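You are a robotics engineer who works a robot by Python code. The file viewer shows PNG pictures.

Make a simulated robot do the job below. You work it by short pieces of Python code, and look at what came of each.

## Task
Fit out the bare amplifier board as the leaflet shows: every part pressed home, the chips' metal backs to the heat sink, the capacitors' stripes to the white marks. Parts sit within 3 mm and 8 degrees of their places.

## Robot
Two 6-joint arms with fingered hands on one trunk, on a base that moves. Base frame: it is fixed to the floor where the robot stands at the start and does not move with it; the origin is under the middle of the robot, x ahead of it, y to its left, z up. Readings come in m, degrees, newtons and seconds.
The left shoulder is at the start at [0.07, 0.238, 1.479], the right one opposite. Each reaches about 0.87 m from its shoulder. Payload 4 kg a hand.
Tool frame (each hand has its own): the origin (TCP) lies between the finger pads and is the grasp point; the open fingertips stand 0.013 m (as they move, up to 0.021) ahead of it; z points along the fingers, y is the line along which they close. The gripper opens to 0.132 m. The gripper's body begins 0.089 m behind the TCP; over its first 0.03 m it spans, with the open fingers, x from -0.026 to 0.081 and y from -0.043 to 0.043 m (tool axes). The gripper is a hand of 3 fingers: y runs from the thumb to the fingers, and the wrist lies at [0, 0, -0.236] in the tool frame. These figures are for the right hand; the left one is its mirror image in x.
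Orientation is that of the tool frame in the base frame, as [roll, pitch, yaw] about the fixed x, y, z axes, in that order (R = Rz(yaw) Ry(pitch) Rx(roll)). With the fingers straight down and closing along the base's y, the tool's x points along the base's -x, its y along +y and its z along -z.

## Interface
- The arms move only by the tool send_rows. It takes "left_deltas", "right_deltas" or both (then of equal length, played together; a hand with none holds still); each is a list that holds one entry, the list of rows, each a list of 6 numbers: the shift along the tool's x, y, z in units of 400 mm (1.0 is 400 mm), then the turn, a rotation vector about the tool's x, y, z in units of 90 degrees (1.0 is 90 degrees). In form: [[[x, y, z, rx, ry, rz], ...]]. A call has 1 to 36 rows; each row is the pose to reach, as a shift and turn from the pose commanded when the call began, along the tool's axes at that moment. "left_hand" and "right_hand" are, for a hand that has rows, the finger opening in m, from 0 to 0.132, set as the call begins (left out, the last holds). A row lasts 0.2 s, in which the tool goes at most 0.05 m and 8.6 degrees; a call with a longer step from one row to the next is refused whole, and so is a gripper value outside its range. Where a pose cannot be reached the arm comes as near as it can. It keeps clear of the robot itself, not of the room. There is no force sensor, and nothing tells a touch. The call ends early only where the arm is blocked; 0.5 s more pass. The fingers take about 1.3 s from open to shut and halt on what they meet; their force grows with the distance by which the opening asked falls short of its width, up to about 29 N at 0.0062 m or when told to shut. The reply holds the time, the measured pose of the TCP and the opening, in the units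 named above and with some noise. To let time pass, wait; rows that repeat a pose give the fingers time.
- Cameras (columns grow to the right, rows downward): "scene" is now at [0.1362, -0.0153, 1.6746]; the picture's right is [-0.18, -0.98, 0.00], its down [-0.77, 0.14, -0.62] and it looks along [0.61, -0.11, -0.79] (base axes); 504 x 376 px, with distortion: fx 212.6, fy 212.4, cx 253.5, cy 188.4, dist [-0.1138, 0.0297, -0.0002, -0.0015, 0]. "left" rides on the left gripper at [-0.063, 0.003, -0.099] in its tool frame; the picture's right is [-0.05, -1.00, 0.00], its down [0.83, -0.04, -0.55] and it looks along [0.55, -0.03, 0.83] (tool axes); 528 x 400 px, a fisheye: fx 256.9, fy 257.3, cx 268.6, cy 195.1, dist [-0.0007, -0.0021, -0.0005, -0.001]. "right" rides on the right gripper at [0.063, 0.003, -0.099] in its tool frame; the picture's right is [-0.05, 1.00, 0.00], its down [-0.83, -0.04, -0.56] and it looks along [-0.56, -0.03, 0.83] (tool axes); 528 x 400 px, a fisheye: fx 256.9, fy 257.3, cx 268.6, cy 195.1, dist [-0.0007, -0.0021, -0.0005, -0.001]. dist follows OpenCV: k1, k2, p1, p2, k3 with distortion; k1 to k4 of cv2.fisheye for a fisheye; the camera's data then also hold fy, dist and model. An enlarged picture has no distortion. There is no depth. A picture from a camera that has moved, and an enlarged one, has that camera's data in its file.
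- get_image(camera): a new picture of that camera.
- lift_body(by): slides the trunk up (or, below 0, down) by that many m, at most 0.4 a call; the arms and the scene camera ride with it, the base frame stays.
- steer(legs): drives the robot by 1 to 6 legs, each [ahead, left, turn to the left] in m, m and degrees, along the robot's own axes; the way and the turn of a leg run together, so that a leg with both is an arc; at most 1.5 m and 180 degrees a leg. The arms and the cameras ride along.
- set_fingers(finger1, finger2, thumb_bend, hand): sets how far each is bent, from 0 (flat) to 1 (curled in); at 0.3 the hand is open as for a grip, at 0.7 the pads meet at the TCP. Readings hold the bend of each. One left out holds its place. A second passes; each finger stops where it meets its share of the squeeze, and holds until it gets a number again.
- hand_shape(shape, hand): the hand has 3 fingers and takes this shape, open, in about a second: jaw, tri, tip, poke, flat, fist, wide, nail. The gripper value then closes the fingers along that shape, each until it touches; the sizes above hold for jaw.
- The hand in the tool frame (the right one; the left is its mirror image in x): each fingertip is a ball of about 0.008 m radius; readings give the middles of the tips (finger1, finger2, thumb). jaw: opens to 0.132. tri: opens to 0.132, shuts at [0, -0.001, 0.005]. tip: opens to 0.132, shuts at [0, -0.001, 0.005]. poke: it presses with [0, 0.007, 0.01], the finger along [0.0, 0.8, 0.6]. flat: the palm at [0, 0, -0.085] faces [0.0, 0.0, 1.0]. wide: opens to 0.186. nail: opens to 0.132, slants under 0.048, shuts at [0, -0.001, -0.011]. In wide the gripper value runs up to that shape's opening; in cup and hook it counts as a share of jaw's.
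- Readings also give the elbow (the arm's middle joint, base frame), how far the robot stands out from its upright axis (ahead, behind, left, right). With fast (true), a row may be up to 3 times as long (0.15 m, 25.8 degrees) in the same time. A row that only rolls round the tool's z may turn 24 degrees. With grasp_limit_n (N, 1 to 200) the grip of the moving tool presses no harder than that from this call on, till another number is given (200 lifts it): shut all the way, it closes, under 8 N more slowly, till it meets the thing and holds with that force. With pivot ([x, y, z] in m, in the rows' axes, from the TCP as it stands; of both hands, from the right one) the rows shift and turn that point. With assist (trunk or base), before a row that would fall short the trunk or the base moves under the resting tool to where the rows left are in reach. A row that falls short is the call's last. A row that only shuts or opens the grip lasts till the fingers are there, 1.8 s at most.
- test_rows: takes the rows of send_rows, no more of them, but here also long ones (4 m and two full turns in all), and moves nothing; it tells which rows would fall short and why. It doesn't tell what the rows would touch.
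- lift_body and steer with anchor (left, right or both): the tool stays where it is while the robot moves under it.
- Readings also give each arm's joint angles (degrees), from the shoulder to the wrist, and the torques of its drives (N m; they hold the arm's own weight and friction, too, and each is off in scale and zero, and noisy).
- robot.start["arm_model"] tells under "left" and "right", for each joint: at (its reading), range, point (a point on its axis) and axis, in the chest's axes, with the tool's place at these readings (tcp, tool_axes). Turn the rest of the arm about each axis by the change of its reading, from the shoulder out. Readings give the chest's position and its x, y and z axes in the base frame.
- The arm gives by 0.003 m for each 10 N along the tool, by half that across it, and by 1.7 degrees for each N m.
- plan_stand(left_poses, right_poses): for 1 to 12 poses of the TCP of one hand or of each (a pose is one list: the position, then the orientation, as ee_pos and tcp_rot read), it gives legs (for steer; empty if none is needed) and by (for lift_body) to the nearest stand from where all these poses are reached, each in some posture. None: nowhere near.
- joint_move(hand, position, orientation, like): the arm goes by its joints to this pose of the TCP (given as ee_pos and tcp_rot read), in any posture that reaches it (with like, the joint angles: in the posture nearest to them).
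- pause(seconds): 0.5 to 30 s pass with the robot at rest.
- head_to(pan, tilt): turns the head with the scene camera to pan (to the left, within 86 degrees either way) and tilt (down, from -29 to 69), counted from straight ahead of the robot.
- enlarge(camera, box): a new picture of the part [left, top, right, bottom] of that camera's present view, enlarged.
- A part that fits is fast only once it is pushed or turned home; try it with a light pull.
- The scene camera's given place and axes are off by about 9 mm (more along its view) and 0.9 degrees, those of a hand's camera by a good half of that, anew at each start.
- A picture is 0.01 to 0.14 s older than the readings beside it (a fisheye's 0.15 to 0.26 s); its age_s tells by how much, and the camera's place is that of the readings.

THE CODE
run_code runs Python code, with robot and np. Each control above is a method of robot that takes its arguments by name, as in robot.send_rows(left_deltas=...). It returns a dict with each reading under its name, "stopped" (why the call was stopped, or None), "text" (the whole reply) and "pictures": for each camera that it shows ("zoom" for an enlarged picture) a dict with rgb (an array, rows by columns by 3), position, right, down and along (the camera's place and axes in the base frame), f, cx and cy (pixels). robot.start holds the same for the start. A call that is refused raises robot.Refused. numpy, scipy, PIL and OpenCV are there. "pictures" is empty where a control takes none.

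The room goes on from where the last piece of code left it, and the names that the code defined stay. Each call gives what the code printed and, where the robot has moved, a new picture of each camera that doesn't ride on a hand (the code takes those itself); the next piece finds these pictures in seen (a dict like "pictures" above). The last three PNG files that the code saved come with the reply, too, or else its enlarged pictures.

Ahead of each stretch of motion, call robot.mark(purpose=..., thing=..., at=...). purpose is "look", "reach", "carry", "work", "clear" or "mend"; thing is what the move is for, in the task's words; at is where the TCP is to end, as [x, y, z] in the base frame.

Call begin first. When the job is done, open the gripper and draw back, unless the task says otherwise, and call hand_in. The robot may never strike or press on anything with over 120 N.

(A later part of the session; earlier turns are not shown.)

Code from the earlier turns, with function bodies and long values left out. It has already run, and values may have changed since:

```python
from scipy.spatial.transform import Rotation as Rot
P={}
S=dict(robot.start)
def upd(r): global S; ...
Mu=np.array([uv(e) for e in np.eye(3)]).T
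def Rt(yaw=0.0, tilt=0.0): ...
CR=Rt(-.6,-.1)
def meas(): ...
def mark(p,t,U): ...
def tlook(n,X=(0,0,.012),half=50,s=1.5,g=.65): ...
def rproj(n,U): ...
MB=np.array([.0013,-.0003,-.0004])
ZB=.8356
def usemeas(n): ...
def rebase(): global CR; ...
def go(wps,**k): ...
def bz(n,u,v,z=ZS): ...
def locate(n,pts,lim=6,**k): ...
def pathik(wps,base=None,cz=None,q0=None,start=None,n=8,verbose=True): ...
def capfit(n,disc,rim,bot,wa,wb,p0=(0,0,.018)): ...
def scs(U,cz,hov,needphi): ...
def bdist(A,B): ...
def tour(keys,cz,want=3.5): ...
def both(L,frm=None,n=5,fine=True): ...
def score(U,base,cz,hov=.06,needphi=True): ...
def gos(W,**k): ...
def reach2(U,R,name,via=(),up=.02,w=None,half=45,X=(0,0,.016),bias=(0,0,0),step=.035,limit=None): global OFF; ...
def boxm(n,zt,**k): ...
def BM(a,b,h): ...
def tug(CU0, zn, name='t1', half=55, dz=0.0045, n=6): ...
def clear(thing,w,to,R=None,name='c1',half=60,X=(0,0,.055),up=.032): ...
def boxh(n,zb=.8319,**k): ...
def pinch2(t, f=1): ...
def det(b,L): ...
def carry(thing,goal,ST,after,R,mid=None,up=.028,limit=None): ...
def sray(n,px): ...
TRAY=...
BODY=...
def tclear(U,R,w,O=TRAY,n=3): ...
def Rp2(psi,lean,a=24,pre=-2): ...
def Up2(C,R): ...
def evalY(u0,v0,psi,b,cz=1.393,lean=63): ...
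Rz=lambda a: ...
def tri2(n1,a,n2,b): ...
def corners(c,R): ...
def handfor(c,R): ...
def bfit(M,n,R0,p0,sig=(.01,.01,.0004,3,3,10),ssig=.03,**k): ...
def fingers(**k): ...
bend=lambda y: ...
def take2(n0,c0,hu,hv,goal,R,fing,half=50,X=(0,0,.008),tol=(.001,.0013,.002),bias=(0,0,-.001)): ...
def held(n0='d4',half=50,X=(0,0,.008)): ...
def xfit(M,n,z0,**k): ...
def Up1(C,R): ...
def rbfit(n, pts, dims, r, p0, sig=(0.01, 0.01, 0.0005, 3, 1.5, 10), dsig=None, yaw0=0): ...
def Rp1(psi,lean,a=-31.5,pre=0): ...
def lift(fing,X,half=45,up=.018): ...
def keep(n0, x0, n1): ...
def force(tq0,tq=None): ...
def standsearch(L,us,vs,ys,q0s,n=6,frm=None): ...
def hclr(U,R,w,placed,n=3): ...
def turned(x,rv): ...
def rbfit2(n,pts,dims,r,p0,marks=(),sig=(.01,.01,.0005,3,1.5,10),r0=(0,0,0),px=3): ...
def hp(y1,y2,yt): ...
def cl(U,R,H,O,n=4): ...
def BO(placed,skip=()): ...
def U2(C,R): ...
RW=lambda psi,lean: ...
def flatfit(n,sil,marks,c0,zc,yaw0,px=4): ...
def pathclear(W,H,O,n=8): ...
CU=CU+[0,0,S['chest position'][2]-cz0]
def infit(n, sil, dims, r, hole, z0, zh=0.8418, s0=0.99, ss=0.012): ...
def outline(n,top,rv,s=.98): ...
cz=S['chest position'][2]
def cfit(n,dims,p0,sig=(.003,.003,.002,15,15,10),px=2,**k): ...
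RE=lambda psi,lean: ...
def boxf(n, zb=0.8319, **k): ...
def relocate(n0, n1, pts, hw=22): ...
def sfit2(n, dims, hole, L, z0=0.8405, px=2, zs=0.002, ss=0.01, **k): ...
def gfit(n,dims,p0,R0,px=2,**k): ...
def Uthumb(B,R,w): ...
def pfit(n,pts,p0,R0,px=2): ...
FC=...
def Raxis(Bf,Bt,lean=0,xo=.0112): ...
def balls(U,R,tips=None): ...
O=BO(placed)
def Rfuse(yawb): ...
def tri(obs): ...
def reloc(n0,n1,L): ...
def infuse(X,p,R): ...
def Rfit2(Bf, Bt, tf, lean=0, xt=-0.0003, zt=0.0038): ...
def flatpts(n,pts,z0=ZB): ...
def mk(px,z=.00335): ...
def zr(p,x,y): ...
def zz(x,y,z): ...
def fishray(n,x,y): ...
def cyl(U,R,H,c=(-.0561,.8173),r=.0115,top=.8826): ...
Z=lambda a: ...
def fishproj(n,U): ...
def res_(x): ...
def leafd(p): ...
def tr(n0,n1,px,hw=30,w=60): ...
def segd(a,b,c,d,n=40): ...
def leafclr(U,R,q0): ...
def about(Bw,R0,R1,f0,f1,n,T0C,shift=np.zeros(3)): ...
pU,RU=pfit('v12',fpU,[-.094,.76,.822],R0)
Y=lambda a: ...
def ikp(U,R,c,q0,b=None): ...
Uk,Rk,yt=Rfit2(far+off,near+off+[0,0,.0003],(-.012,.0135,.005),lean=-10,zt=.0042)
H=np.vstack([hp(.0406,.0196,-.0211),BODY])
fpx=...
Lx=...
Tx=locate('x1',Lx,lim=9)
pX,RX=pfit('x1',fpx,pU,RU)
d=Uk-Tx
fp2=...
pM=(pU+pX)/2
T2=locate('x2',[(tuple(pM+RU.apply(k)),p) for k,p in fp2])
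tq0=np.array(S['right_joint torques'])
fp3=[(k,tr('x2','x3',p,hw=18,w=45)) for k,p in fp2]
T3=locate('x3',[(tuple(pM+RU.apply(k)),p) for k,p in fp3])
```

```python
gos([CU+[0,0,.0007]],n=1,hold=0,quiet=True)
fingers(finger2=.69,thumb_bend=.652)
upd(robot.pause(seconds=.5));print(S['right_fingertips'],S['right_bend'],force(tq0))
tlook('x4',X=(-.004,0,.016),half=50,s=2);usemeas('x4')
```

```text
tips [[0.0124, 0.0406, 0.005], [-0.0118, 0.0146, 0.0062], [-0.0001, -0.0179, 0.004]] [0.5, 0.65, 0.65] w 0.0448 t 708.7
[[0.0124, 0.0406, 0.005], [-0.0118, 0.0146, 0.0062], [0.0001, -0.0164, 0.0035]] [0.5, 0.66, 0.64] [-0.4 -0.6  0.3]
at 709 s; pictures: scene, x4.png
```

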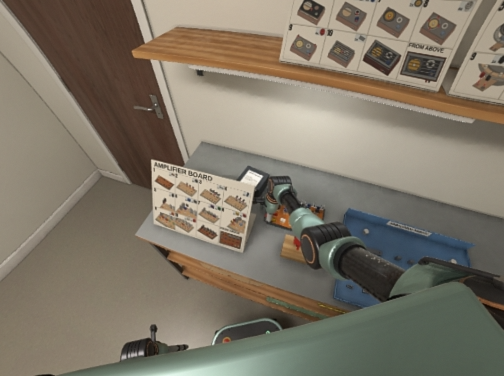

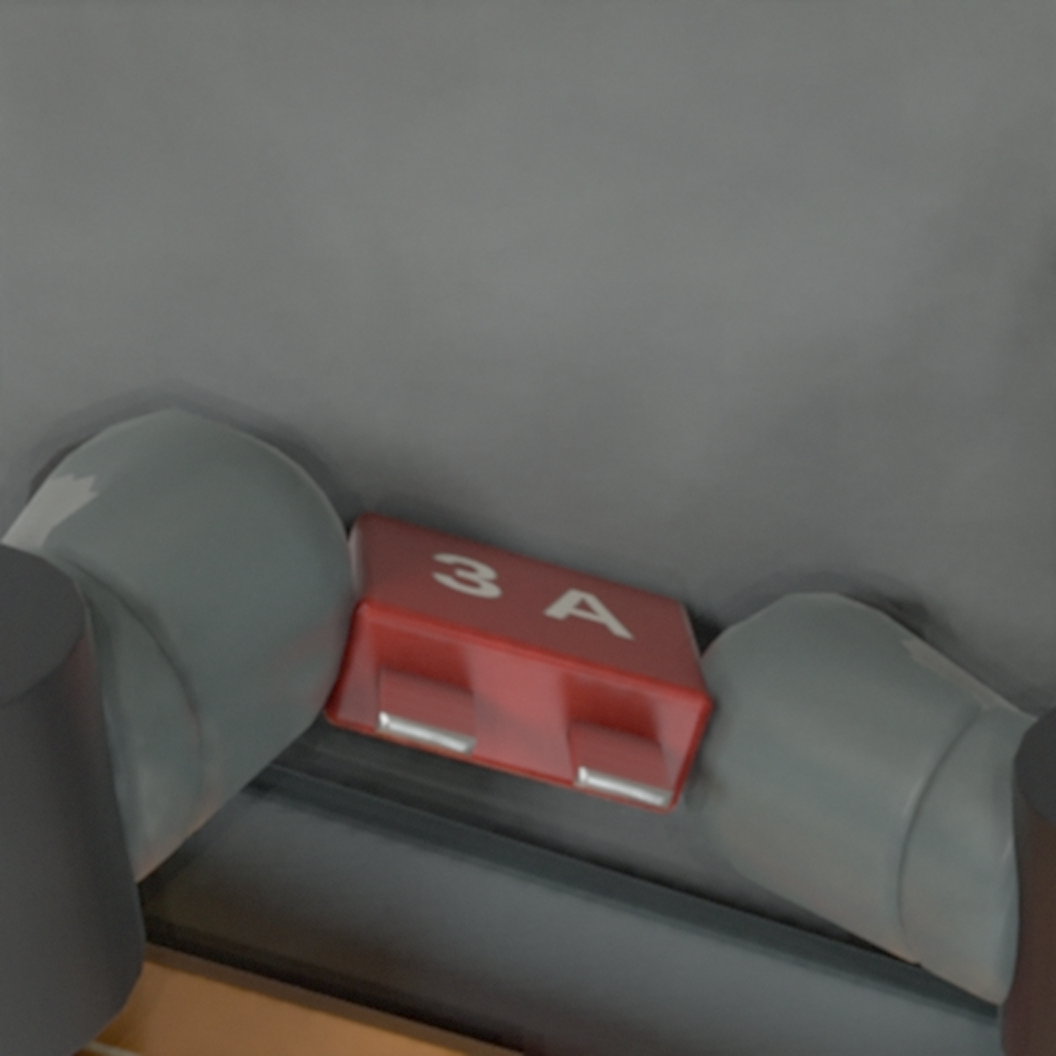

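```python
gos([CU+[-.0005,0,.004],CU+[0,0,.02]],n=7,hold=1,blend=.002)
tlook('x5',X=(-.004,0,.016),half=50,s=2);usemeas('x5');print(S['right_fingertips'],S['right_bend'])
```

```text
cmd [-0.1032  0.7635  0.8541] meas-cmd mm [ 0.1 -1.4  4.9] ang [-155.28  -13.27    3.25] w 0.0449 q [31.8, -4.0, 0.0, 44.3, 5.1, -70.6, 6.4] t 711.0
[[0.0124, 0.0406, 0.005], [-0.0115, 0.0137, 0.0061], [0.0001, -0.0186, 0.0039]] [0.5, 0.66, 0.64]
at 711 s; pictures: scene, x5.png
```

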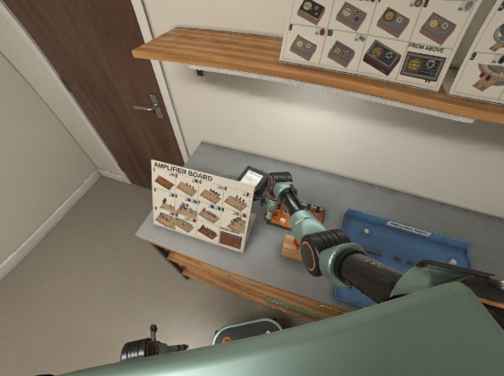

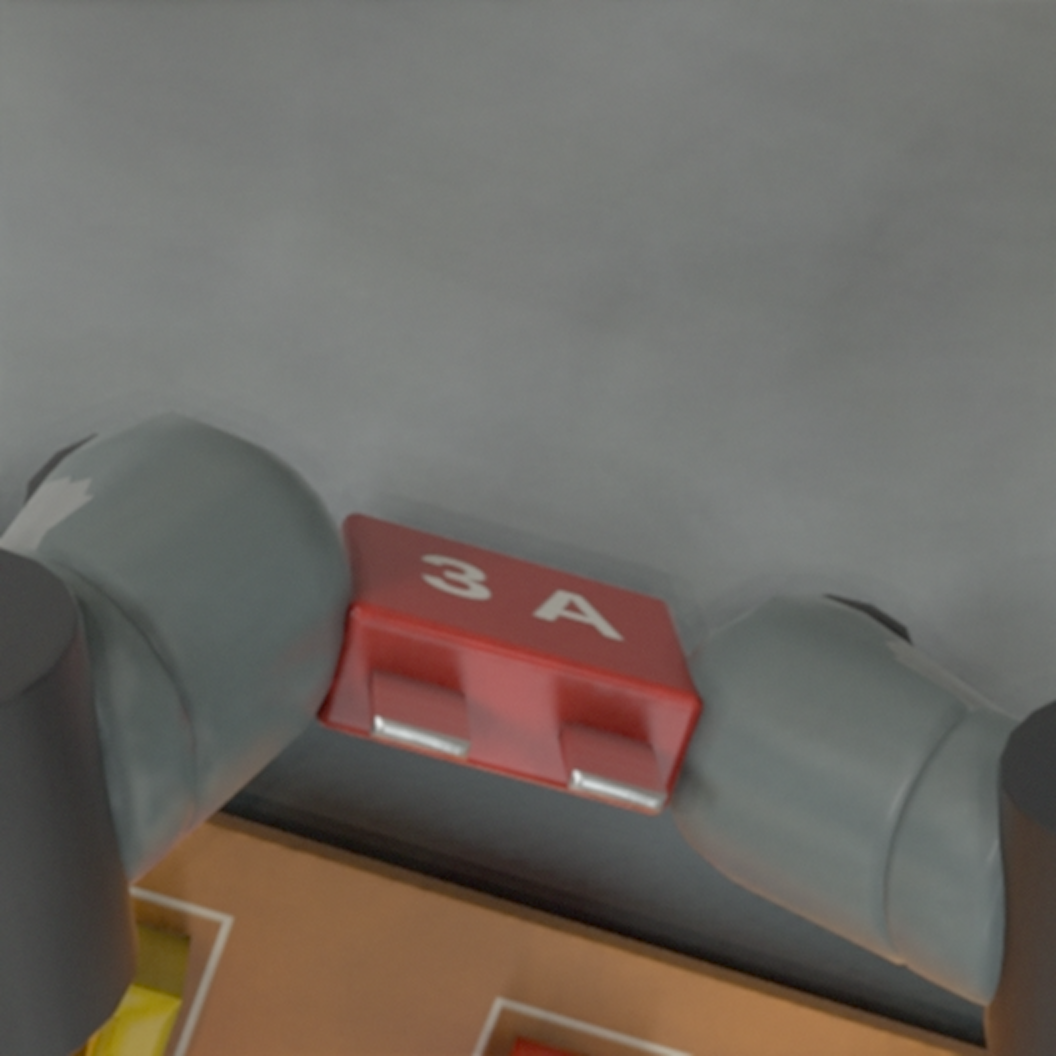

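```python
P['x5']['T']=np.zeros(3)
fp5=[(FC['nb'],(347,511)),(FC['fb'],(669,602)),(FC['lb'],(353,601)),(FC['mb'],(705,698)),(FC['lf'],(313,723)),(FC['mf'],(662,817)),(FC['Ro'],(372,724)),(FC['Ri'],(464,752)),(FC['Li'],(568,781)),(FC['Lo'],(661,807))]
ph,Rh=pfit('x5',fp5,pM-T3,RU)
A_=Mu@P['x5']['CR'];PT=A_.T@ph;RT=Rot.from_matrix(A_.T@Rh.as_matrix());print(PT,infuse(balls(np.zeros(3),P['x5']['CR'])[1:],ph,Rh))
def layR(psi,tilt):
    # hand pose in which the upside-down fuse leans by tilt toward azimuth psi
    up=np.array([0,0,-1.]);wd=np.array([0,-1.,0]);F0=Rot.from_matrix(np.c_[wd,np.cross(up,wd),up]);F=Rot.from_euler('z',psi,degrees=True)*Rot.from_euler('y',tilt,degrees=True)*F0
    return Mu.T@(F*RT.inv()).as_matrix(),F
H1=np.array([.3595,.572,.8318])
for psi in(0,8,15):
    for tilt in(45,50):
        Rl,F=layR(psi,tilt);edge=F.apply([0,-.00335,0]);E_=H1+[-.0055*np.cos(np.radians(psi)),-.0055*np.sin(np.radians(psi)),.0005];Ul=E_-edge-Mu@Rl@PT
        print(psi,tilt,edge.round(4),(Mu@Rl)[:,2].round(2),Ul.round(4),ikp(Ul,Rl,cz,[-20,41,0,35,120,-80,-75])[1],cl(Ul,Rl,H,TRAY,4))
```

```text
x5 rms px 2.8 top [ 0.0057  0.0014 -0.0176]
 width [ 0.04 -1.    0.02] thick [-1.   -0.04 -0.  ] up [ 0.   -0.02 -1.  ]
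[-0.0084 -0.0024  0.0164] [[-15.7   1.2 -11.2]
 [ 18.6  -0.2 -12. ]]
0 45 [ 0.0024  0.     -0.0024] [-0.82  0.03 -0.57] [0.36   0.5705 0.8512] [-28.  44.   0.  45. 132. -74. -75.] e0 clr0.346 leaf0.496 floor:9.2#0 h1:10.1#0 wall:13.2#11 oA:25.3#48
0 50 [ 0.0022  0.     -0.0026] [-0.86  0.03 -0.5 ] [0.3616 0.5705 0.8506] [-17.  41.   0.  29. 129. -85. -80.] e0 clr0.325 leaf0.498 floor:8.6#0 wall:9.7#12 h1:9.8#0 oA:24.9#48
8 45 [ 0.0023  0.0003 -0.0024] [-0.81 -0.08 -0.57] [0.3602 0.5706 0.8512] [-21.  44.   0.  39. 123. -81. -77.] e0 clr0.331 leaf0.496 floor:9.2#0 h1:9.8#0 wall:16.2#12 oA:23.6#50
8 50 [ 0.0021  0.0003 -0.0026] [-0.86 -0.09 -0.5 ] [0.3618 0.5709 0.8506] [ -3.  41.   0.  11. 113. -94. -89.] e1 clr0.282 leaf0.498 floor:8.6#0 h1:9.4#0 wall:12.7#13 oA:22.5#50
15 45 [ 0.0023  0.0006 -0.0024] [-0.8  -0.18 -0.57] [0.3604 0.5707 0.8512] [-14.  43.   0.  33. 114. -87. -81.] e0 clr0.310 leaf0.496 floor:9.2#0 h1:9.3#0 wall:19.8#12 h2:22.4#9
15 50 [ 0.0021  0.0006 -0.0026] [-0.84 -0.19 -0.5 ] [0.3619 0.5711 0.8506] [  0.  41.   0.  11. 106. -96. -91.] e6 clr0.275 leaf0.498 floor:8.6#0 h1:8.7#0 wall:16.9#13 h2:19.5#10
at 711 s; pictures: none, as the robot has not moved
```

```python
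psi=6;Rl,Fl=layR(psi,45);edge=Fl.apply([0,-.00335,0]);E_=H1+[-.0055*np.cos(np.radians(psi)),-.0055*np.sin(np.radians(psi)),.0005];Ul=E_-edge-Mu@Rl@PT
OFF=np.array([.0022,-.002,.004])
def slerp(Ra,Rb,f): return Rot.from_rotvec(Rot.from_matrix(Rb@Ra.T).as_rotvec()*f).as_matrix()@Ra
W=[(np.array([-.095,.768,.91]),CR),(np.array([.10,.775,.92]),CR),(np.array([.27,.765,.91]),slerp(CR,Rl,.15)),(np.array([.34,.64,.89]),slerp(CR,Rl,.7)),(Ul+[0,0,.014],Rl)]
Oall={**{k:v for k,v in O.items() if k not in('fuse','leafA','leafB')},**{k:v for k,v in TRAY.items() if k not in('gA','gB','f3','tone')}}
pc=pathclear(W,H,Oall);print(pc);pathik(W)
Wc=[(u-OFF,r) for u,r in W];print(go(Wc,test=True,step=.04,blend=.04)[:200])
```

```text
[(18.3, 'oA:18.3#42'), (19.3, 'oA:19.3#42'), (19.8, 'h1:19.8#0')]
 at [-0.095  0.768  0.91 ] q [ 30.  -4.   0.  56.   5. -81.   7.] err 0.0 clr 0.061 elbow [0.113 0.502 1.193]
 at [0.1   0.775 0.92 ] q [ 12.  20.   0.  80.  29. -88.   2.] err 0.0 clr 0.099 elbow [0.272 0.486 1.166]
 at [0.27  0.765 0.91 ] q [ -5.  47.   0.  77.  65. -71.  -9.] err 0.0 clr 0.19 elbow [0.42  0.475 1.232]
 at [0.34 0.64 0.89] q [-33.  56.   0.  68. 122. -58. -53.] err 0.0 clr 0.295 elbow [0.49  0.42  1.287]
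 at [0.36  0.571 0.865] q [-27.  46.   0.  47. 129. -77. -74.] err 0.0 clr 0.343 elbow [0.461 0.4   1.243]
 min [-33.  -4.   0.  40.   5. -88. -74.] max [ 34.  57.   0.  81. 129. -55.   7.] maxstep 8.0 err 0.0 clr 0.038
every row is in reach
right fingertips at the last pose, as now bent (base frame): [[0.667, -0.169, 0.884], [0.658, -0.191, 0.857], [0.627, -0.204, 0.857]]
at 711 s; pictures: scene
```

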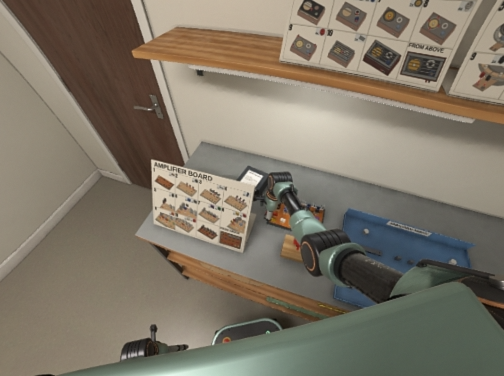

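```python
assert pc[0][0]>10
mark('mend','red fuse',Ul)
rebase()
gos(Wc,step=.035,blend=.04,hold=2)
tlook('y1',X=(-.008,0,.024),half=55,s=2);usemeas('y1');print(S['right_fingertips'],meas()[0]+MB,CU+OFF,S['chest position'])
```

```text
cmd [0.3579 0.5726 0.8612] meas-cmd mm [ 0.4 -5.9  4.2] ang [-137.78  -72.91   12.57] w 0.0449 q [-29.8, 46.7, 0.0, 49.3, 130.9, -75.6, -74.9] t 716.1
[[0.0124, 0.0406, 0.005], [-0.0115, 0.0137, 0.0061], [0.0001, -0.0186, 0.0039]] [0.3596 0.5664 0.865 ] [0.3601 0.5706 0.8652] [0.1813, -0.0027, 1.4541]
at 716 s; pictures: scene, y1.png
```

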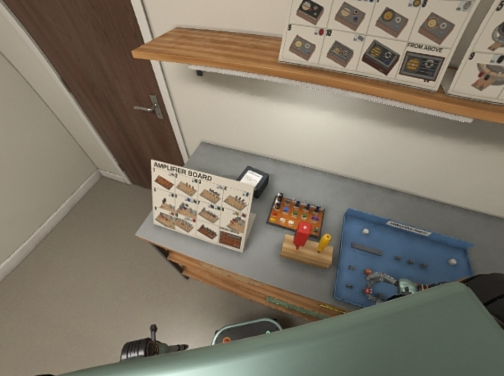

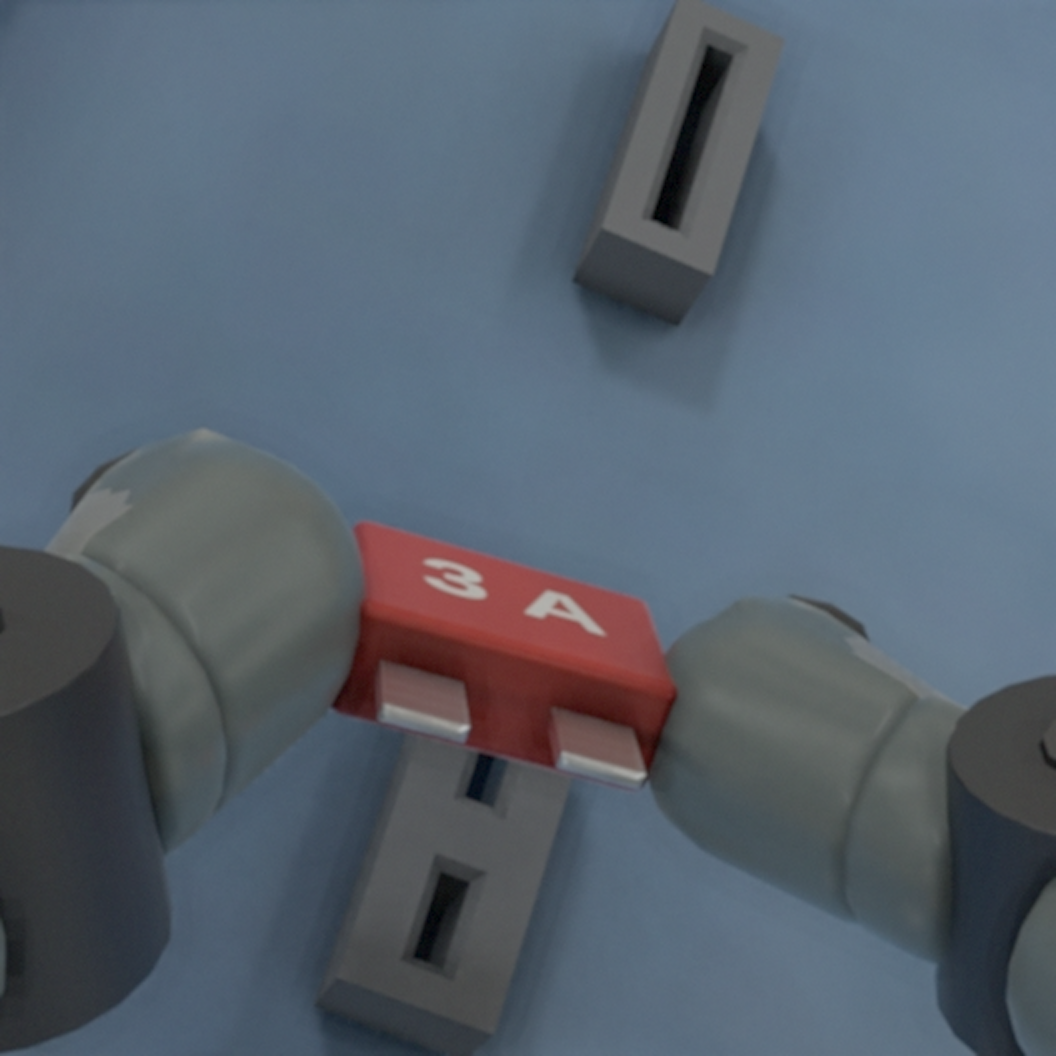

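```python
P['y1']['T']=meas()[0]+MB;print(P['y1']['T'])
for nm,px in dict(h1n=(333,977),h1f=(496,1030),s2a=(436,855),s2b=(486,870),s2c=(403,960),s2d=(454,977),s1c=(456,797),s1d=(506,815),h0n=(603,228),h0f=(714,272),h0g=(783,40),side_n=(405,738),side_f=(571,783)).items(): print(nm,bz('y1',*px,z=.8318).round(4))
print(bz('y1',317,1003,z=.8245),bz('y1',574,280,z=.8245),bz('y1',678,324,z=.8245))
Tn=P['y1']['T'];A1_=Mu@P['y1']['CR'];Fn=Rot.from_matrix(A1_)*RT;pn=Tn+A1_@PT
print(pn,Fn.as_matrix().round(2));print([ (k,rproj('y1',pn+Fn.apply(FC[k])-Tn).round(0)[0]) for k in('nb','fb','mb','lf','Ro','Lo')])
for k in('nf','ff'): print(k,(pn+Fn.apply(FC[k])).round(4))
```

```text
[0.3596 0.5664 0.865 ]
h1n [0.3715 0.5664]
h1f [0.3713 0.5777]
s2a [0.3612 0.5705]
s2b [0.361 0.574]
s2c [0.3689 0.5705]
s2d [0.3688 0.574 ]
s1c [0.3568 0.5706]
s1d [0.3567 0.5743]
h0n [0.309  0.5685]
h0f [0.3088 0.5776]
h0g [0.2854 0.5777]
side_n [0.354  0.5661]
side_f [0.3528 0.5779]
[0.3714 0.5668] [0.3092 0.5684] [0.3093 0.5773]
[0.3511 0.5669 0.8485] [[ 0.1  -0.7  -0.71]
 [-0.99 -0.07 -0.07]
 [ 0.    0.71 -0.7 ]]
[('nb', array([362., 518.])), ('fb', array([651., 601.])), ('mb', array([681., 691.])), ('lf', array([330., 710.])), ('Ro', array([377., 712.])), ('Lo', array([650., 786.]))]
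nf [0.3544 0.5579 0.8461]
ff [0.3525 0.5764 0.8461]
at 716 s; pictures: none, as the robot has not moved
```

```python
L1=[(tuple(np.r_[bz('y1',*px,z=.8318),.8318]),px) for px in[(333,977),(496,1030),(603,228),(714,272),(403,960),(454,977),(486,870),(436,855)]]
gos([CU+[0,.0043,-.006],CU+[0,.0043,-.0135]],n=5,hold=2,blend=.003)
tlook('y2',X=(-.008,0,.024),half=55,s=2);usemeas('y2');print(S['right_fingertips'],meas()[0]+MB)
```

```text
cmd [0.3579 0.5769 0.8477] meas-cmd mm [-1.5 -2.2  2.9] ang [-137.78  -72.83   12.56] w 0.0448 q [-23.0, 44.1, 0.0, 41.2, 126.0, -79.0, -76.5] t 717.6
[[0.0124, 0.0406, 0.005], [-0.0115, 0.0137, 0.0061], [0.0001, -0.0186, 0.0039]] [0.3578 0.5744 0.8502]
at 718 s; pictures: scene, y2.png
```

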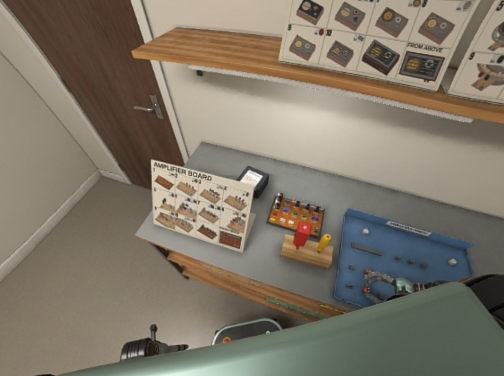

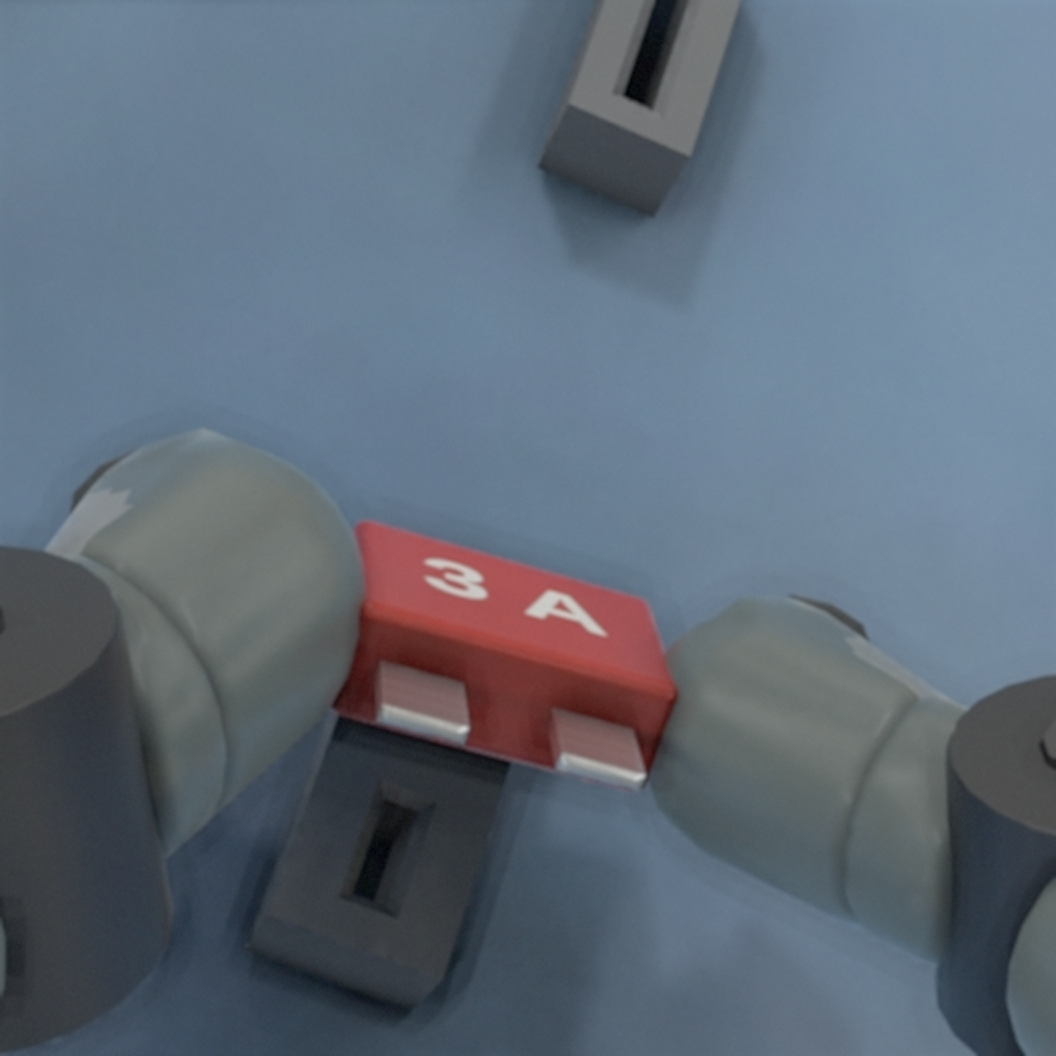

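```python
L2=[(a,p) for (a,_),p in zip(L1,[(262,916),(444,977),(568,104),(692,155),(343,899),(396,916),(433,806),(382,783)])]
T2=locate('y2',L2);P['y2']['T']=T2
def inhand(n):
    A=Mu@P[n]['CR'];return P[n]['T']+A@PT,Rot.from_matrix(A)*RT
pn,Fn=inhand('y2');e=(pn+Fn.apply(FC['nf'])+pn+Fn.apply(FC['ff']))/2;print(e)
d=np.array([.3535,.5715,.8321])-e;print(d)
gos([CU+d*[1,.75,1]],n=3,hold=2)
tlook('y3',X=(-.008,0,.024),half=55,s=2);usemeas('y3');print(S['right_fingertips'],meas()[0]+MB)
L3=[(k,tr('y2','y3',p,hw=20,w=90)) for k,p in L2];print([p for k,p in L3])
T3=locate('y3',L3,lim=15);P['y3']['T']=T3
pn,Fn=inhand('y3');e=(pn+Fn.apply(FC['nf'])+pn+Fn.apply(FC['ff']))/2;print(e)
```

```text
y2 TCP in board frame [0.357  0.573  0.8502] minus reading [-0.8 -1.4 -0.1] minus cmd [-1.  -3.9  2.5] rms 1.9
[0.3508 0.5738 0.8313]
[ 0.0027 -0.0023  0.0008]
cmd [0.3606 0.5752 0.8485] meas-cmd mm [ 1.5 -2.7  4.7] ang [-137.84  -72.85   12.54] w 0.0448 q [-23.4, 44.4, 0.0, 40.9, 126.5, -79.3, -76.9] t 718.7
[[0.0124, 0.0406, 0.005], [-0.0115, 0.0137, 0.0061], [0.0001, -0.0186, 0.0039]] [0.3634 0.5721 0.8528]
[(217, 848), (489, 928), (605, 79), (726, 129), (392, 851), (446, 869), (438, 793), (429, 726)]
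y3 TCP in board frame [0.3602 0.5722 0.8499] minus reading [-3.2  0.1 -2.9] minus cmd [-0.5 -2.9  1.4] rms 25.4
Traceback (most recent call last):
  File "code473", line 10, in <module>
    T3=locate('y3',L3,lim=15);P['y3']['T']=T3
  File "code89", line 5, in locate
    assert e<lim,('bad fit',(rproj(n,M-T)-I).round(0));return T
           ^^^^^
AssertionError: ('bad fit', array([[ 75.,  23.],
       [-16.,   3.],
       [-13.,  -7.],
       [-13.,  -7.],
       [-22.,   3.],
       [-19.,   4.],
       [ 24., -36.],
       [-22.,  14.]]))
at 719 s; pictures: scene, y3.png
```

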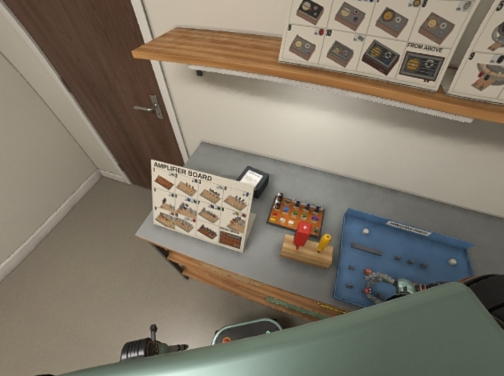

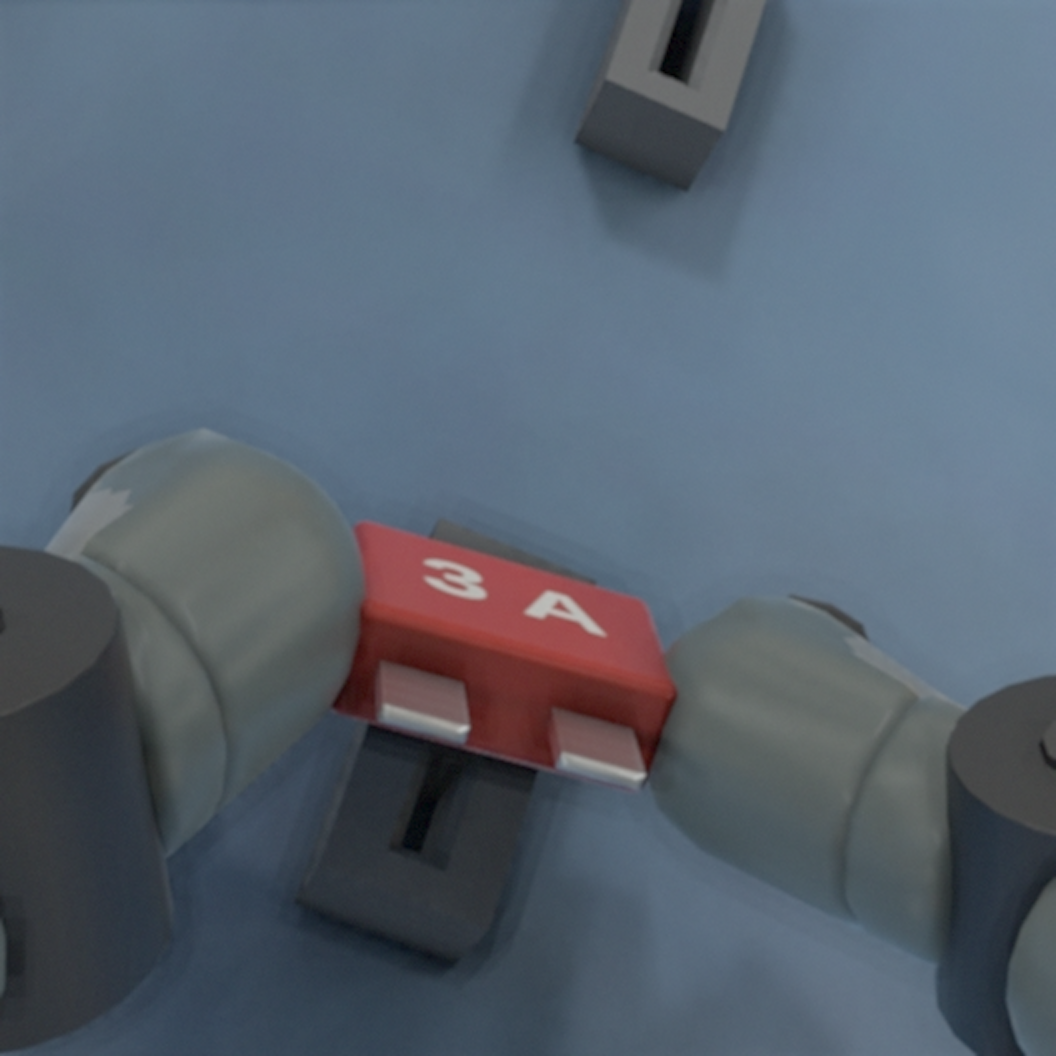

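```python
L3g=[L3[i] for i in(1,2,3,4,5)]+[(L2[0][0],(311,869))]
T3=locate('y3',L3g);P['y3']['T']=T3
pn,Fn=inhand('y3');e=(pn+Fn.apply(FC['nf'])+pn+Fn.apply(FC['ff']))/2;print(e,bz('y3',441,518,z=.8318),bz('y3',597,580,z=.8318))
```

```text
y3 TCP in board frame [0.3614 0.571  0.8515] minus reading [-2.1 -1.2 -1.2] minus cmd [ 0.7 -4.2  3. ] rms 1.3
[0.3552 0.5718 0.8327] [0.3464 0.5671] [0.3465 0.578 ]
at 719 s; pictures: none, as the robot has not moved
```

```python
gos([CU+[-.0004,0,-.0005]],n=1,hold=0,quiet=True)
fingers(finger2=.625,thumb_bend=.615)
upd(robot.pause(seconds=.5))
tlook('y4',X=(-.008,0,.024),half=55,s=2);usemeas('y4');print(S['right_fingertips'])
```

```text
tips [[0.0124, 0.0406, 0.005], [-0.0121, 0.0209, 0.0054], [0.0004, -0.0239, 0.0045]] [0.5, 0.63, 0.61] w 0.0506 t 720.5
[[0.0124, 0.0406, 0.005], [-0.0116, 0.0205, 0.0053], [0.0004, -0.0239, 0.0045]]
at 721 s; pictures: scene, y4.png
```

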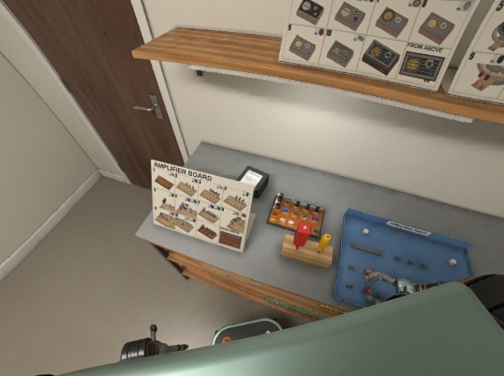

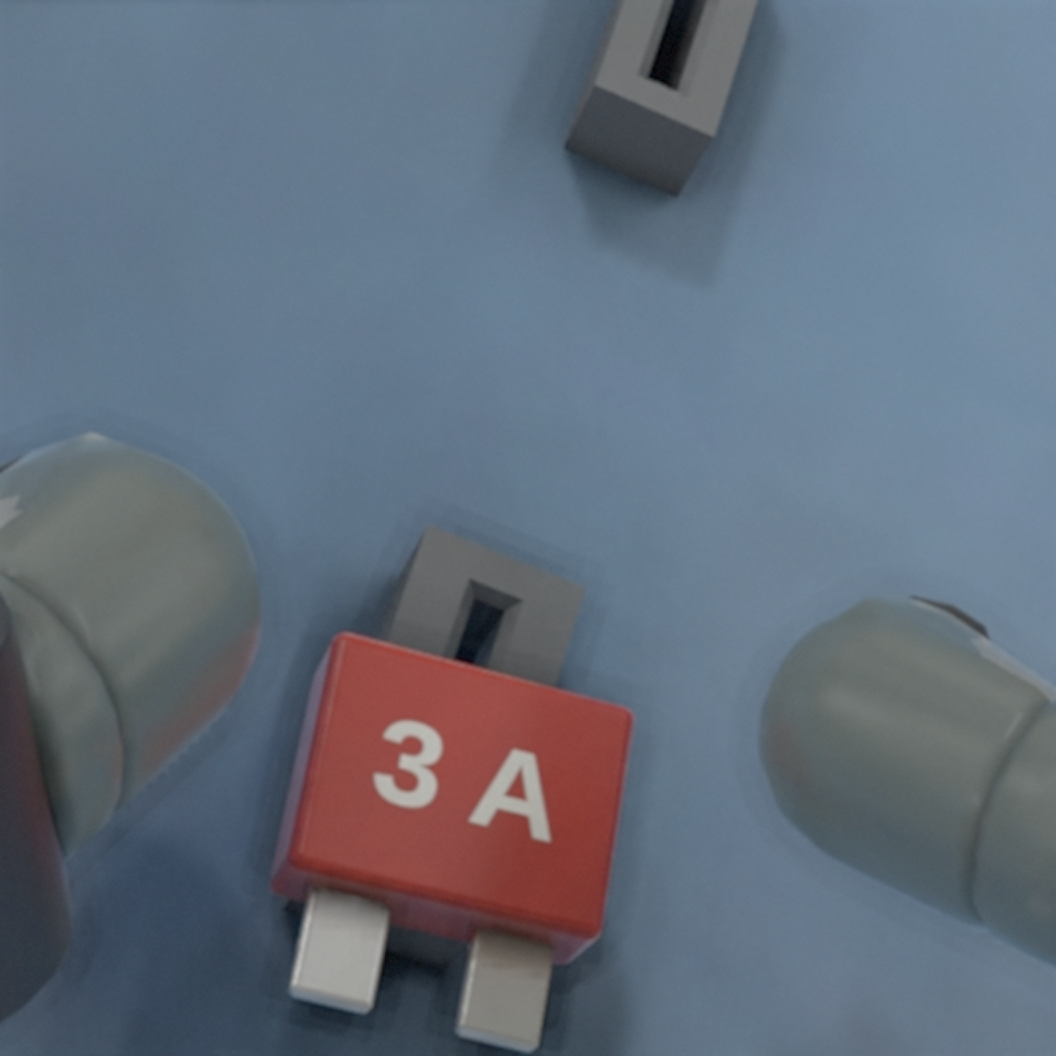

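```python
L4=[(L2[2][0],(596,85)),(L2[3][0],(716,136)),((.3464,.5671,.8318),(429,527)),((.3465,.578,.8318),(587,588))]
T4=locate('y4',L4);P['y4']['T']=T4
fp4=[(FC['nb'],(336,629)),(FC['fb'],(636,709)),(FC['lb'],(288,864)),(FC['mb'],(605,937)),(FC['lf'],(269,890)),(FC['mf'],(563,967)),(FC['Ro'],(289,993)),(FC['Ri'],(372,1012)),(FC['Li'],(455,1032)),(FC['Lo'],(538,1052))]
pL,yL=flatpts('y4',fp4,z0=.8318);pfit('y4',fp4,pL,Rfuse(yL));RL_=Rfuse(yL)
Bf=pL+RL_.apply([.0093+.0072,.0006,-.0068]);Bt=pL+RL_.apply([-.0093-.008,.0006,-.0068])
Ug,Rg,yt=Rfit2(Bf,Bt,(-.012,.0150,.0055),lean=-62,zt=.0042);print(Ug,(Mu@Rg)[:,2],yt)
TR={k:v for k,v in TRAY.items() if k not in('gA','gB','f3','tone')};TR['red']=O['red'];TR['yel']=O['yel']
H=np.vstack([hp(.0406,.0205,-.0215),BODY]);print(cl(Ug,Rg,H,TR,6),ikp(Ug,Rg,cz,[0,10,0,70,-40,-90,-160])[1])
OFF=np.array([.0015,-.003,.0035])
Rm1=Rt(-75);Rm2=Y(-28)@Rt(-5)
W=[(T4+[.002,0,.02],CR),(np.array([.37,.575,.895]),slerp(CR,Rm1,.9)),(np.array([.365,.575,.89]),Rm2),(Ug+[-.003,0,.016],Rg)]
print(pathclear(W,H,TR));pathik(W)
Wc=[(u-OFF,r) for u,r in W];print(go(Wc,test=True,step=.04,blend=.02)[:300])
```

```text
y4 TCP in board frame [0.3608 0.5715 0.8519] minus reading [-1.7 -0.7 -1. ] minus cmd [ 0.5 -3.7  3.9] rms 0.9
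y4 top [0.3578 0.5726] blade yaw 6.5 res mm [0.2 0.1 0.3 0.3 0.2 0.3 0.3 0.1 0.  0.1]
y4 rms px 2.3 top [0.3579 0.5724 0.8357]
 width [ 0.12 -0.99  0.03] thick [0.01 0.03 1.  ] up [-0.99 -0.12  0.01]
[0.3629 0.5751 0.8434] [ 0.881   0.0616 -0.4691] -0.016683749778080167
floor:1.6#0 h1:8.2#42 lwall:10.3#75 yel:11.4#84 wall:14.7#48 hgA:17.4#13 [ -13.    6.    0.   73.  -47.  -95. -164.] e0 clr0.029 leaf0.297
[(1.2, 'yel:1.2#84'), (1.8, 'yel:1.8#84'), (5.9, 'yel:5.9#84')]
 at [0.363 0.571 0.872] q [-29.  47.   0.  48. 130. -76. -74.] err 0.0 clr 0.346 elbow [0.466 0.4   1.249]
 at [0.37  0.575 0.895] q [-59.  77.   0. 104.  67. -36. -52.] err 0.0 clr 0.213 elbow [0.517 0.465 1.391]
 at [0.365 0.575 0.89 ] q [ -32.   33.    0.  108.    8.  -93. -132.] err 0.0 clr 0.091 elbow [0.433 0.339 1.211]
 at [0.36  0.575 0.859] q [ -14.    6.    0.   78.  -48.  -97. -166.] err 0.0 clr 0.029 elbow [0.277 0.323 1.138]
 min [ -59.    6.    0.   38.  -48.  -99. -166.] max [-14.  77.   0. 108. 130. -36. -52.] maxstep 17.0 err 0.0 clr 0.019
Traceback (most recent call last):
  File "code476", line 13, in <module>
    Wc=[(u-OFF,r) for u,r in W];print(go(Wc,test=True,step=.04,blend=.02)[:300])
                                      ~~^^^^^^^^^^^^^^^^^^^^^^^^^^^^^^^^^
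  File "code65", line 4, in go
    if k.get('test'): return _go(wps,**k)
                             ~~~^^^^^^^^^
  File "code27", line 16, in go
    if test: return robot.test_rows(right_deltas=[rows])['text']
                    ~~~~~~~~~~~~~~~^^^^^^^^^^^^^^^^^^^^^
Refused: the rows must be a list of 1 to 36 entries
at 721 s; pictures: none, as the robot has not moved
```

```python
X_=lambda a: Mu.T@Rot.from_euler('x',a,degrees=True).as_matrix()@Mu
dang=lambda A,B: np.degrees(Rot.from_matrix(B@A.T).magnitude())
for nm,mids in dict(a=[Rt(-60)],b=[X_(12)@Y(-8)@Rt(-50)],c=[Y(18)@Rt(-105),X_(8)@Y(-25)@Rt(-20)],d=[Y(15)@Rt(-100),X_(12)@Y(-30)@Rt(-10)]).items():
    ps_=[np.array([.37,.565,.895])] if len(mids)==1 else [np.array([.37,.572,.892]),np.array([.368,.562,.89])]
    W=[(T4+[.002,0,.012],CR)]+list(zip(ps_,mids))+[(Ug+[-.002,0,.016],Rg)];Rs=[CR]+mids+[Rg]
    print(nm,round(sum(dang(a,b) for a,b in zip(Rs[:-1],Rs[1:]))),pathclear(W,H,TR,n=12));pathik(W,verbose=True,n=12)
```

```text
a 207 [(-17.2, 'yel:-17.2#84'), (-14.3, 'yel:-14.3#84'), (-5.5, 'yel:-5.5#84')]
 at [0.363 0.571 0.864] q [-26.  46.   0.  45. 128. -78. -75.] err 0.0 clr 0.345 elbow [0.457 0.403 1.241]
 at [0.37  0.565 0.895] q [-60.  75.   0. 110.  49. -39. -59.] err 0.0 clr 0.202 elbow [0.52  0.455 1.388]
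 at [0.361 0.575 0.859] q [ -15.    6.    0.   78.  -47.  -97. -166.] err 0.0 clr 0.029 elbow [0.278 0.323 1.139]
 min [ -60.    6.    0.   37.  -47. -104. -166.] max [-15.  75.   0. 110. 128. -38. -59.] maxstep 17.0 err 0.0 clr 0.001
b 217 [(-1.6, 'yel:-1.6#84'), (-1.1, 'yel:-1.1#84'), (3.4, 'yel:3.4#84')]
 at [0.363 0.571 0.864] q [-26.  46.   0.  45. 128. -78. -75.] err 0.0 clr 0.345 elbow [0.457 0.403 1.241]
 at [0.37  0.565 0.895] q [-58.  60.   0. 116.  19. -52. -58.] err 0.0 clr 0.191 elbow [0.524 0.387 1.345]
 at [0.361 0.575 0.859] q [ -15.    6.    0.   78.  -47.  -97. -166.] err 0.0 clr 0.029 elbow [0.278 0.323 1.139]
 min [ -58.    6.    0.   37.  -47. -100. -166.] max [-15.  71.   0. 116. 128. -40. -54.] maxstep 15.0 err 0.0 clr 0.016
c 215 [(7.5, 'yel:7.5#84'), (7.7, 'yel:7.7#84'), (8.9, 'yel:8.9#84')]
 at [0.363 0.571 0.864] q [-26.  46.   0.  45. 128. -78. -75.] err 0.0 clr 0.345 elbow [0.457 0.403 1.241]
 at [0.37  0.572 0.892] q [-66.  79.   0.  98. 107. -18. -69.] err 3.8 clr 0.258 elbow [0.518 0.467 1.402]
 at [0.368 0.562 0.89 ] q [ -40.   36.    0.  113.    5.  -83. -109.] err 0.0 clr 0.125 elbow [0.457 0.316 1.236]
 at [0.361 0.575 0.859] q [ -15.    6.    0.   78.  -47.  -97. -166.] err 0.0 clr 0.029 elbow [0.278 0.323 1.139]
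 min [ -66.    6.    0.   37.  -47.  -98. -166.] max [-15.  81.   0. 113. 128. -18. -55.] maxstep 13.0 err 3.8 clr 0.025
d 217 [(9.7, 'h1:9.7#0'), (10.4, 'h1:10.4#0'), (11.2, 'h1:11.2#0')]
 at [0.363 0.571 0.864] q [-26.  46.   0.  45. 128. -78. -75.] err 0.0 clr 0.345 elbow [0.457 0.403 1.241]
 at [0.37  0.572 0.892] q [-66.  80.   0. 100.  92. -19. -58.] err 3.9 clr 0.248 elbow [0.517 0.471 1.404]
 at [0.368 0.562 0.89 ] q [ -39.   28.    0.  113.   -7.  -85. -120.] err 0.0 clr 0.117 elbow [0.431 0.292 1.216]
 at [0.361 0.575 0.859] q [ -15.    6.    0.   78.  -47.  -97. -166.] err 0.0 clr 0.029 elbow [0.278 0.323 1.139]
 min [ -66.    6.    0.   37.  -47.  -97. -166.] max [-15.  82.   0. 113. 128. -19. -51.] maxstep 15.0 err 3.9 clr 0.029
at 721 s; pictures: none, as the robot has not moved
```

```python
best=None
for xa,ya,yw,pm in[(18,-12,-45,(.385,.575,.89)),(22,-15,-40,(.385,.58,.89)),(15,-20,-30,(.385,.58,.885)),(20,-22,-25,(.385,.58,.885))]:
    mid=X_(xa)@Y(ya)@Rt(yw);W=[(T4+[.002,0,.012],CR),(np.array(pm),mid),(Ug+[-.001,0,.016],Rg)]
    print(xa,ya,yw,round(dang(CR,mid)+dang(mid,Rg)),pathclear(W,H,TR,n=14));pathik(W,verbose=True,n=14)
    try: print(go([(u-OFF,r) for u,r in W],test=True,step=.047,blend=.02)[:200])
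    except Exception as e: print(e)
```

```text
18 -12 -45 222 [(3.6, 'yel:3.6#84'), (4.3, 'yel:4.3#84'), (6.4, 'yel:6.4#84')]
 at [0.363 0.571 0.864] q [-26.  46.   0.  45. 128. -78. -75.] err 0.0 clr 0.345 elbow [0.457 0.403 1.241]
 at [0.385 0.575 0.89 ] q [-56.  54.   0. 115.   8. -55. -62.] err 0.0 clr 0.191 elbow [0.517 0.356 1.324]
 at [0.362 0.575 0.859] q [ -15.    6.    0.   78.  -47.  -97. -166.] err 0.0 clr 0.029 elbow [0.278 0.323 1.139]
 min [ -56.    6.    0.   37.  -47.  -98. -166.] max [-15.  69.   0. 115. 128. -42. -54.] maxstep 13.0 err 0.0 clr 0.022
every row is in reach
right fingertips at the last pose, as now bent (base frame): [[0.623, -0.226, 0.88], [0.627, -0.21, 0.854], [0.67, -0.191, 0.85]]
22 -15 -40 225 [(6.6, 'yel:6.6#84'), (8.0, 'yel:8.0#84'), (8.4, 'yel:8.4#84')]
 at [0.363 0.571 0.864] q [-26.  46.   0.  45. 128. -78. -75.] err 0.0 clr 0.345 elbow [0.457 0.403 1.241]
 at [0.385 0.58  0.89 ] q [-54.  47.   0. 114.   0. -58. -68.] err 0.0 clr 0.185 elbow [0.506 0.33  1.302]
 at [0.362 0.575 0.859] q [ -15.    6.    0.   78.  -47.  -97. -166.] err 0.0 clr 0.029 elbow [0.278 0.323 1.139]
 min [ -54.    6.    0.   37.  -47.  -97. -166.] max [-15.  67.   0. 114. 128. -45. -55.] maxstep 13.0 err 0.0 clr 0.025
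every row is in reach
right fingertips at the last pose, as now bent (base frame): [[0.623, -0.226, 0.88], [0.627, -0.21, 0.854], [0.67, -0.191, 0.85]]
15 -20 -30 216 [(6.1, 'yel:6.1#84'), (6.3, 'yel:6.3#84'), (8.0, 'yel:8.0#84')]
 at [0.363 0.571 0.864] q [-26.  46.   0.  45. 128. -78. -75.] err 0.0 clr 0.345 elbow [0.457 0.403 1.241]
 at [0.385 0.58  0.885] q [-47.  43.   0. 112.   7. -69. -89.] err 0.0 clr 0.154 elbow [0.488 0.331 1.272]
 at [0.362 0.575 0.859] q [ -15.    6.    0.   78.  -47.  -97. -166.] err 0.0 clr 0.029 elbow [0.278 0.323 1.139]
 min [ -47.    6.    0.   37.  -47.  -97. -166.] max [-15.  59.   0. 112. 128. -63. -73.] maxstep 11.0 err 0.0 clr 0.024
every row is in reach
right fingertips at the last pose, as now bent (base frame): [[0.623, -0.226, 0.88], [0.627, -0.21, 0.854], [0.67, -0.191, 0.85]]
20 -22 -25 220 [(9.6, 'h1:9.6#0'), (9.7, 'yel:9.7#84'), (9.9, 'yel:9.9#84')]
 at [0.363 0.571 0.864] q [-26.  46.   0.  45. 128. -78. -75.] err 0.0 clr 0.345 elbow [0.457 0.403 1.241]
 at [0.385 0.58  0.885] q [-47.  38.   0. 113.  -3. -69. -92.] err 0.0 clr 0.155 elbow [0.477 0.308 1.261]
 at [0.362 0.575 0.859] q [ -15.    6.    0.   78.  -47.  -97. -166.] err 0.0 clr 0.029 elbow [0.278 0.323 1.139]
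 min [ -47.    6.    0.   37.  -47.  -97. -166.] max [-15.  59.   0. 113. 128. -63. -71.] maxstep 12.0 err 0.0 clr 0.028
every row is in reach
right fingertips at the last pose, as now bent (base frame): [[0.623, -0.226, 0.88], [0.627, -0.21, 0.854], [0.67, -0.191, 0.85]]
at 721 s; pictures: scene
```

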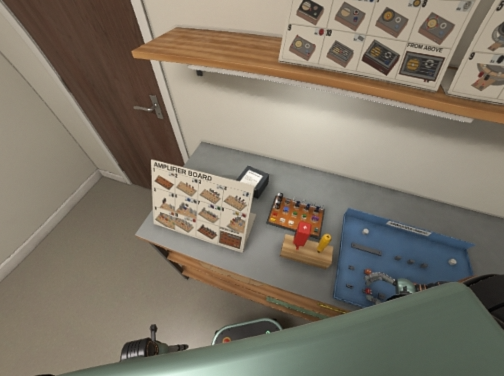

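```python
mark('mend','red fuse',Ug)
gos([(u-OFF,r) for u,r in W],step=.047,blend=.02,hold=2)
tlook('z1',X=(-.012,0,.012),half=55,s=2);usemeas('z1');print(S['right_fingertips'],meas()[0]+MB,CU+OFF,S['chest position'],dang(P['z1']['CR'],Rg))
```

```text
cmd [0.3604 0.5781 0.8559] meas-cmd mm [ 0.7 -1.5  4.5] ang [ 22.74  -9.36 -61.81] w 0.0507 q [-15.3, 6.4, 0.0, 78.9, -47.1, -97.1, -166.5] t 728.4
[[0.0124, 0.0406, 0.005], [-0.0116, 0.0205, 0.0053], [0.0004, -0.0239, 0.0045]] [0.3624 0.5763 0.86  ] [0.3619 0.5751 0.8594] [0.1813, -0.0016, 1.4527] 0.17998132475767847
at 728 s; pictures: scene, z1.png
```

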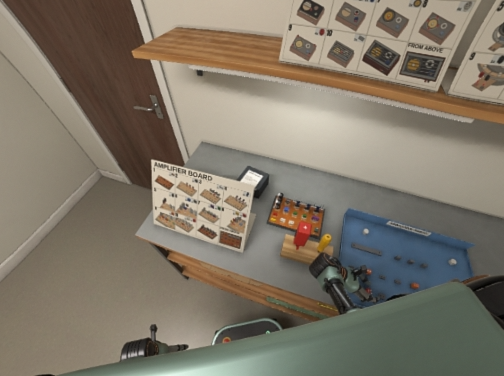

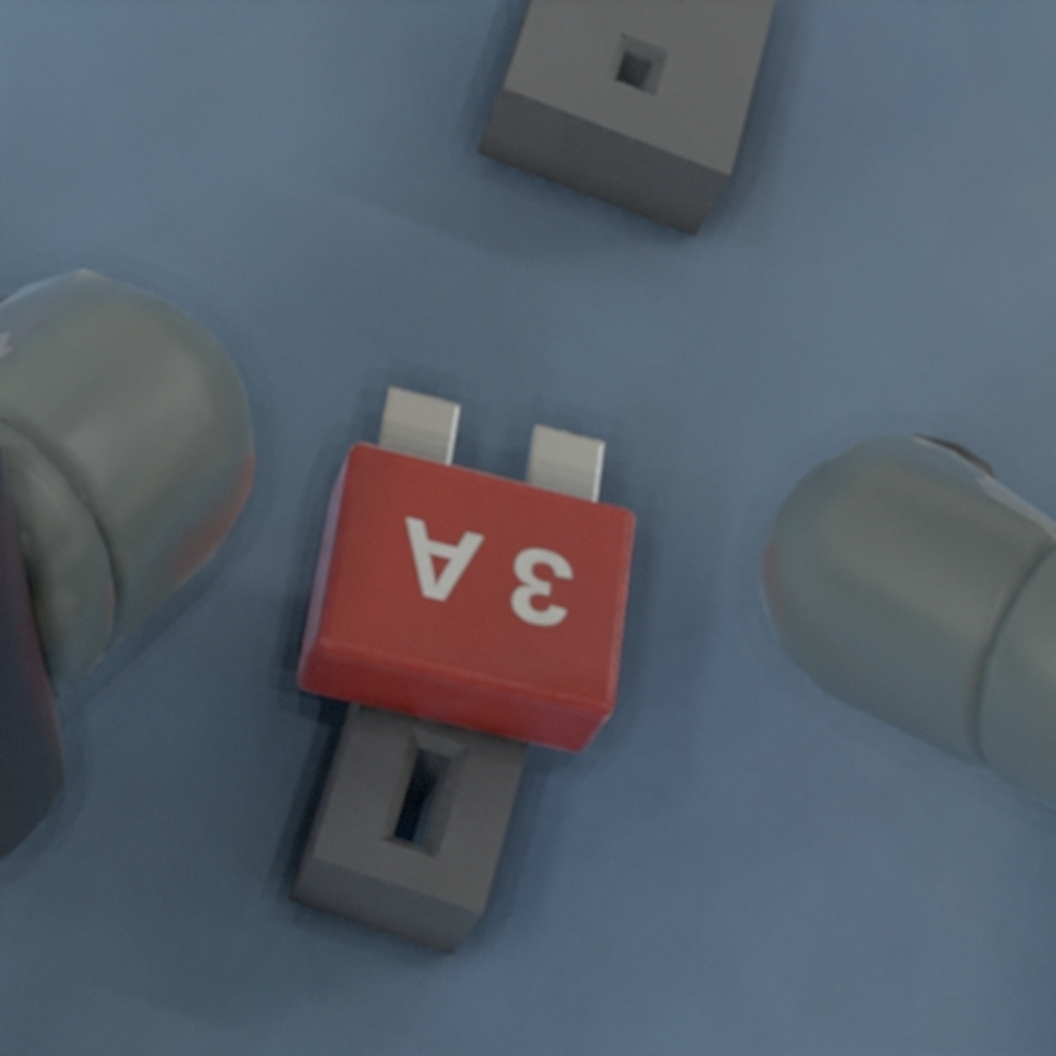

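View /tmp

```text
4.0K	/tmp
```

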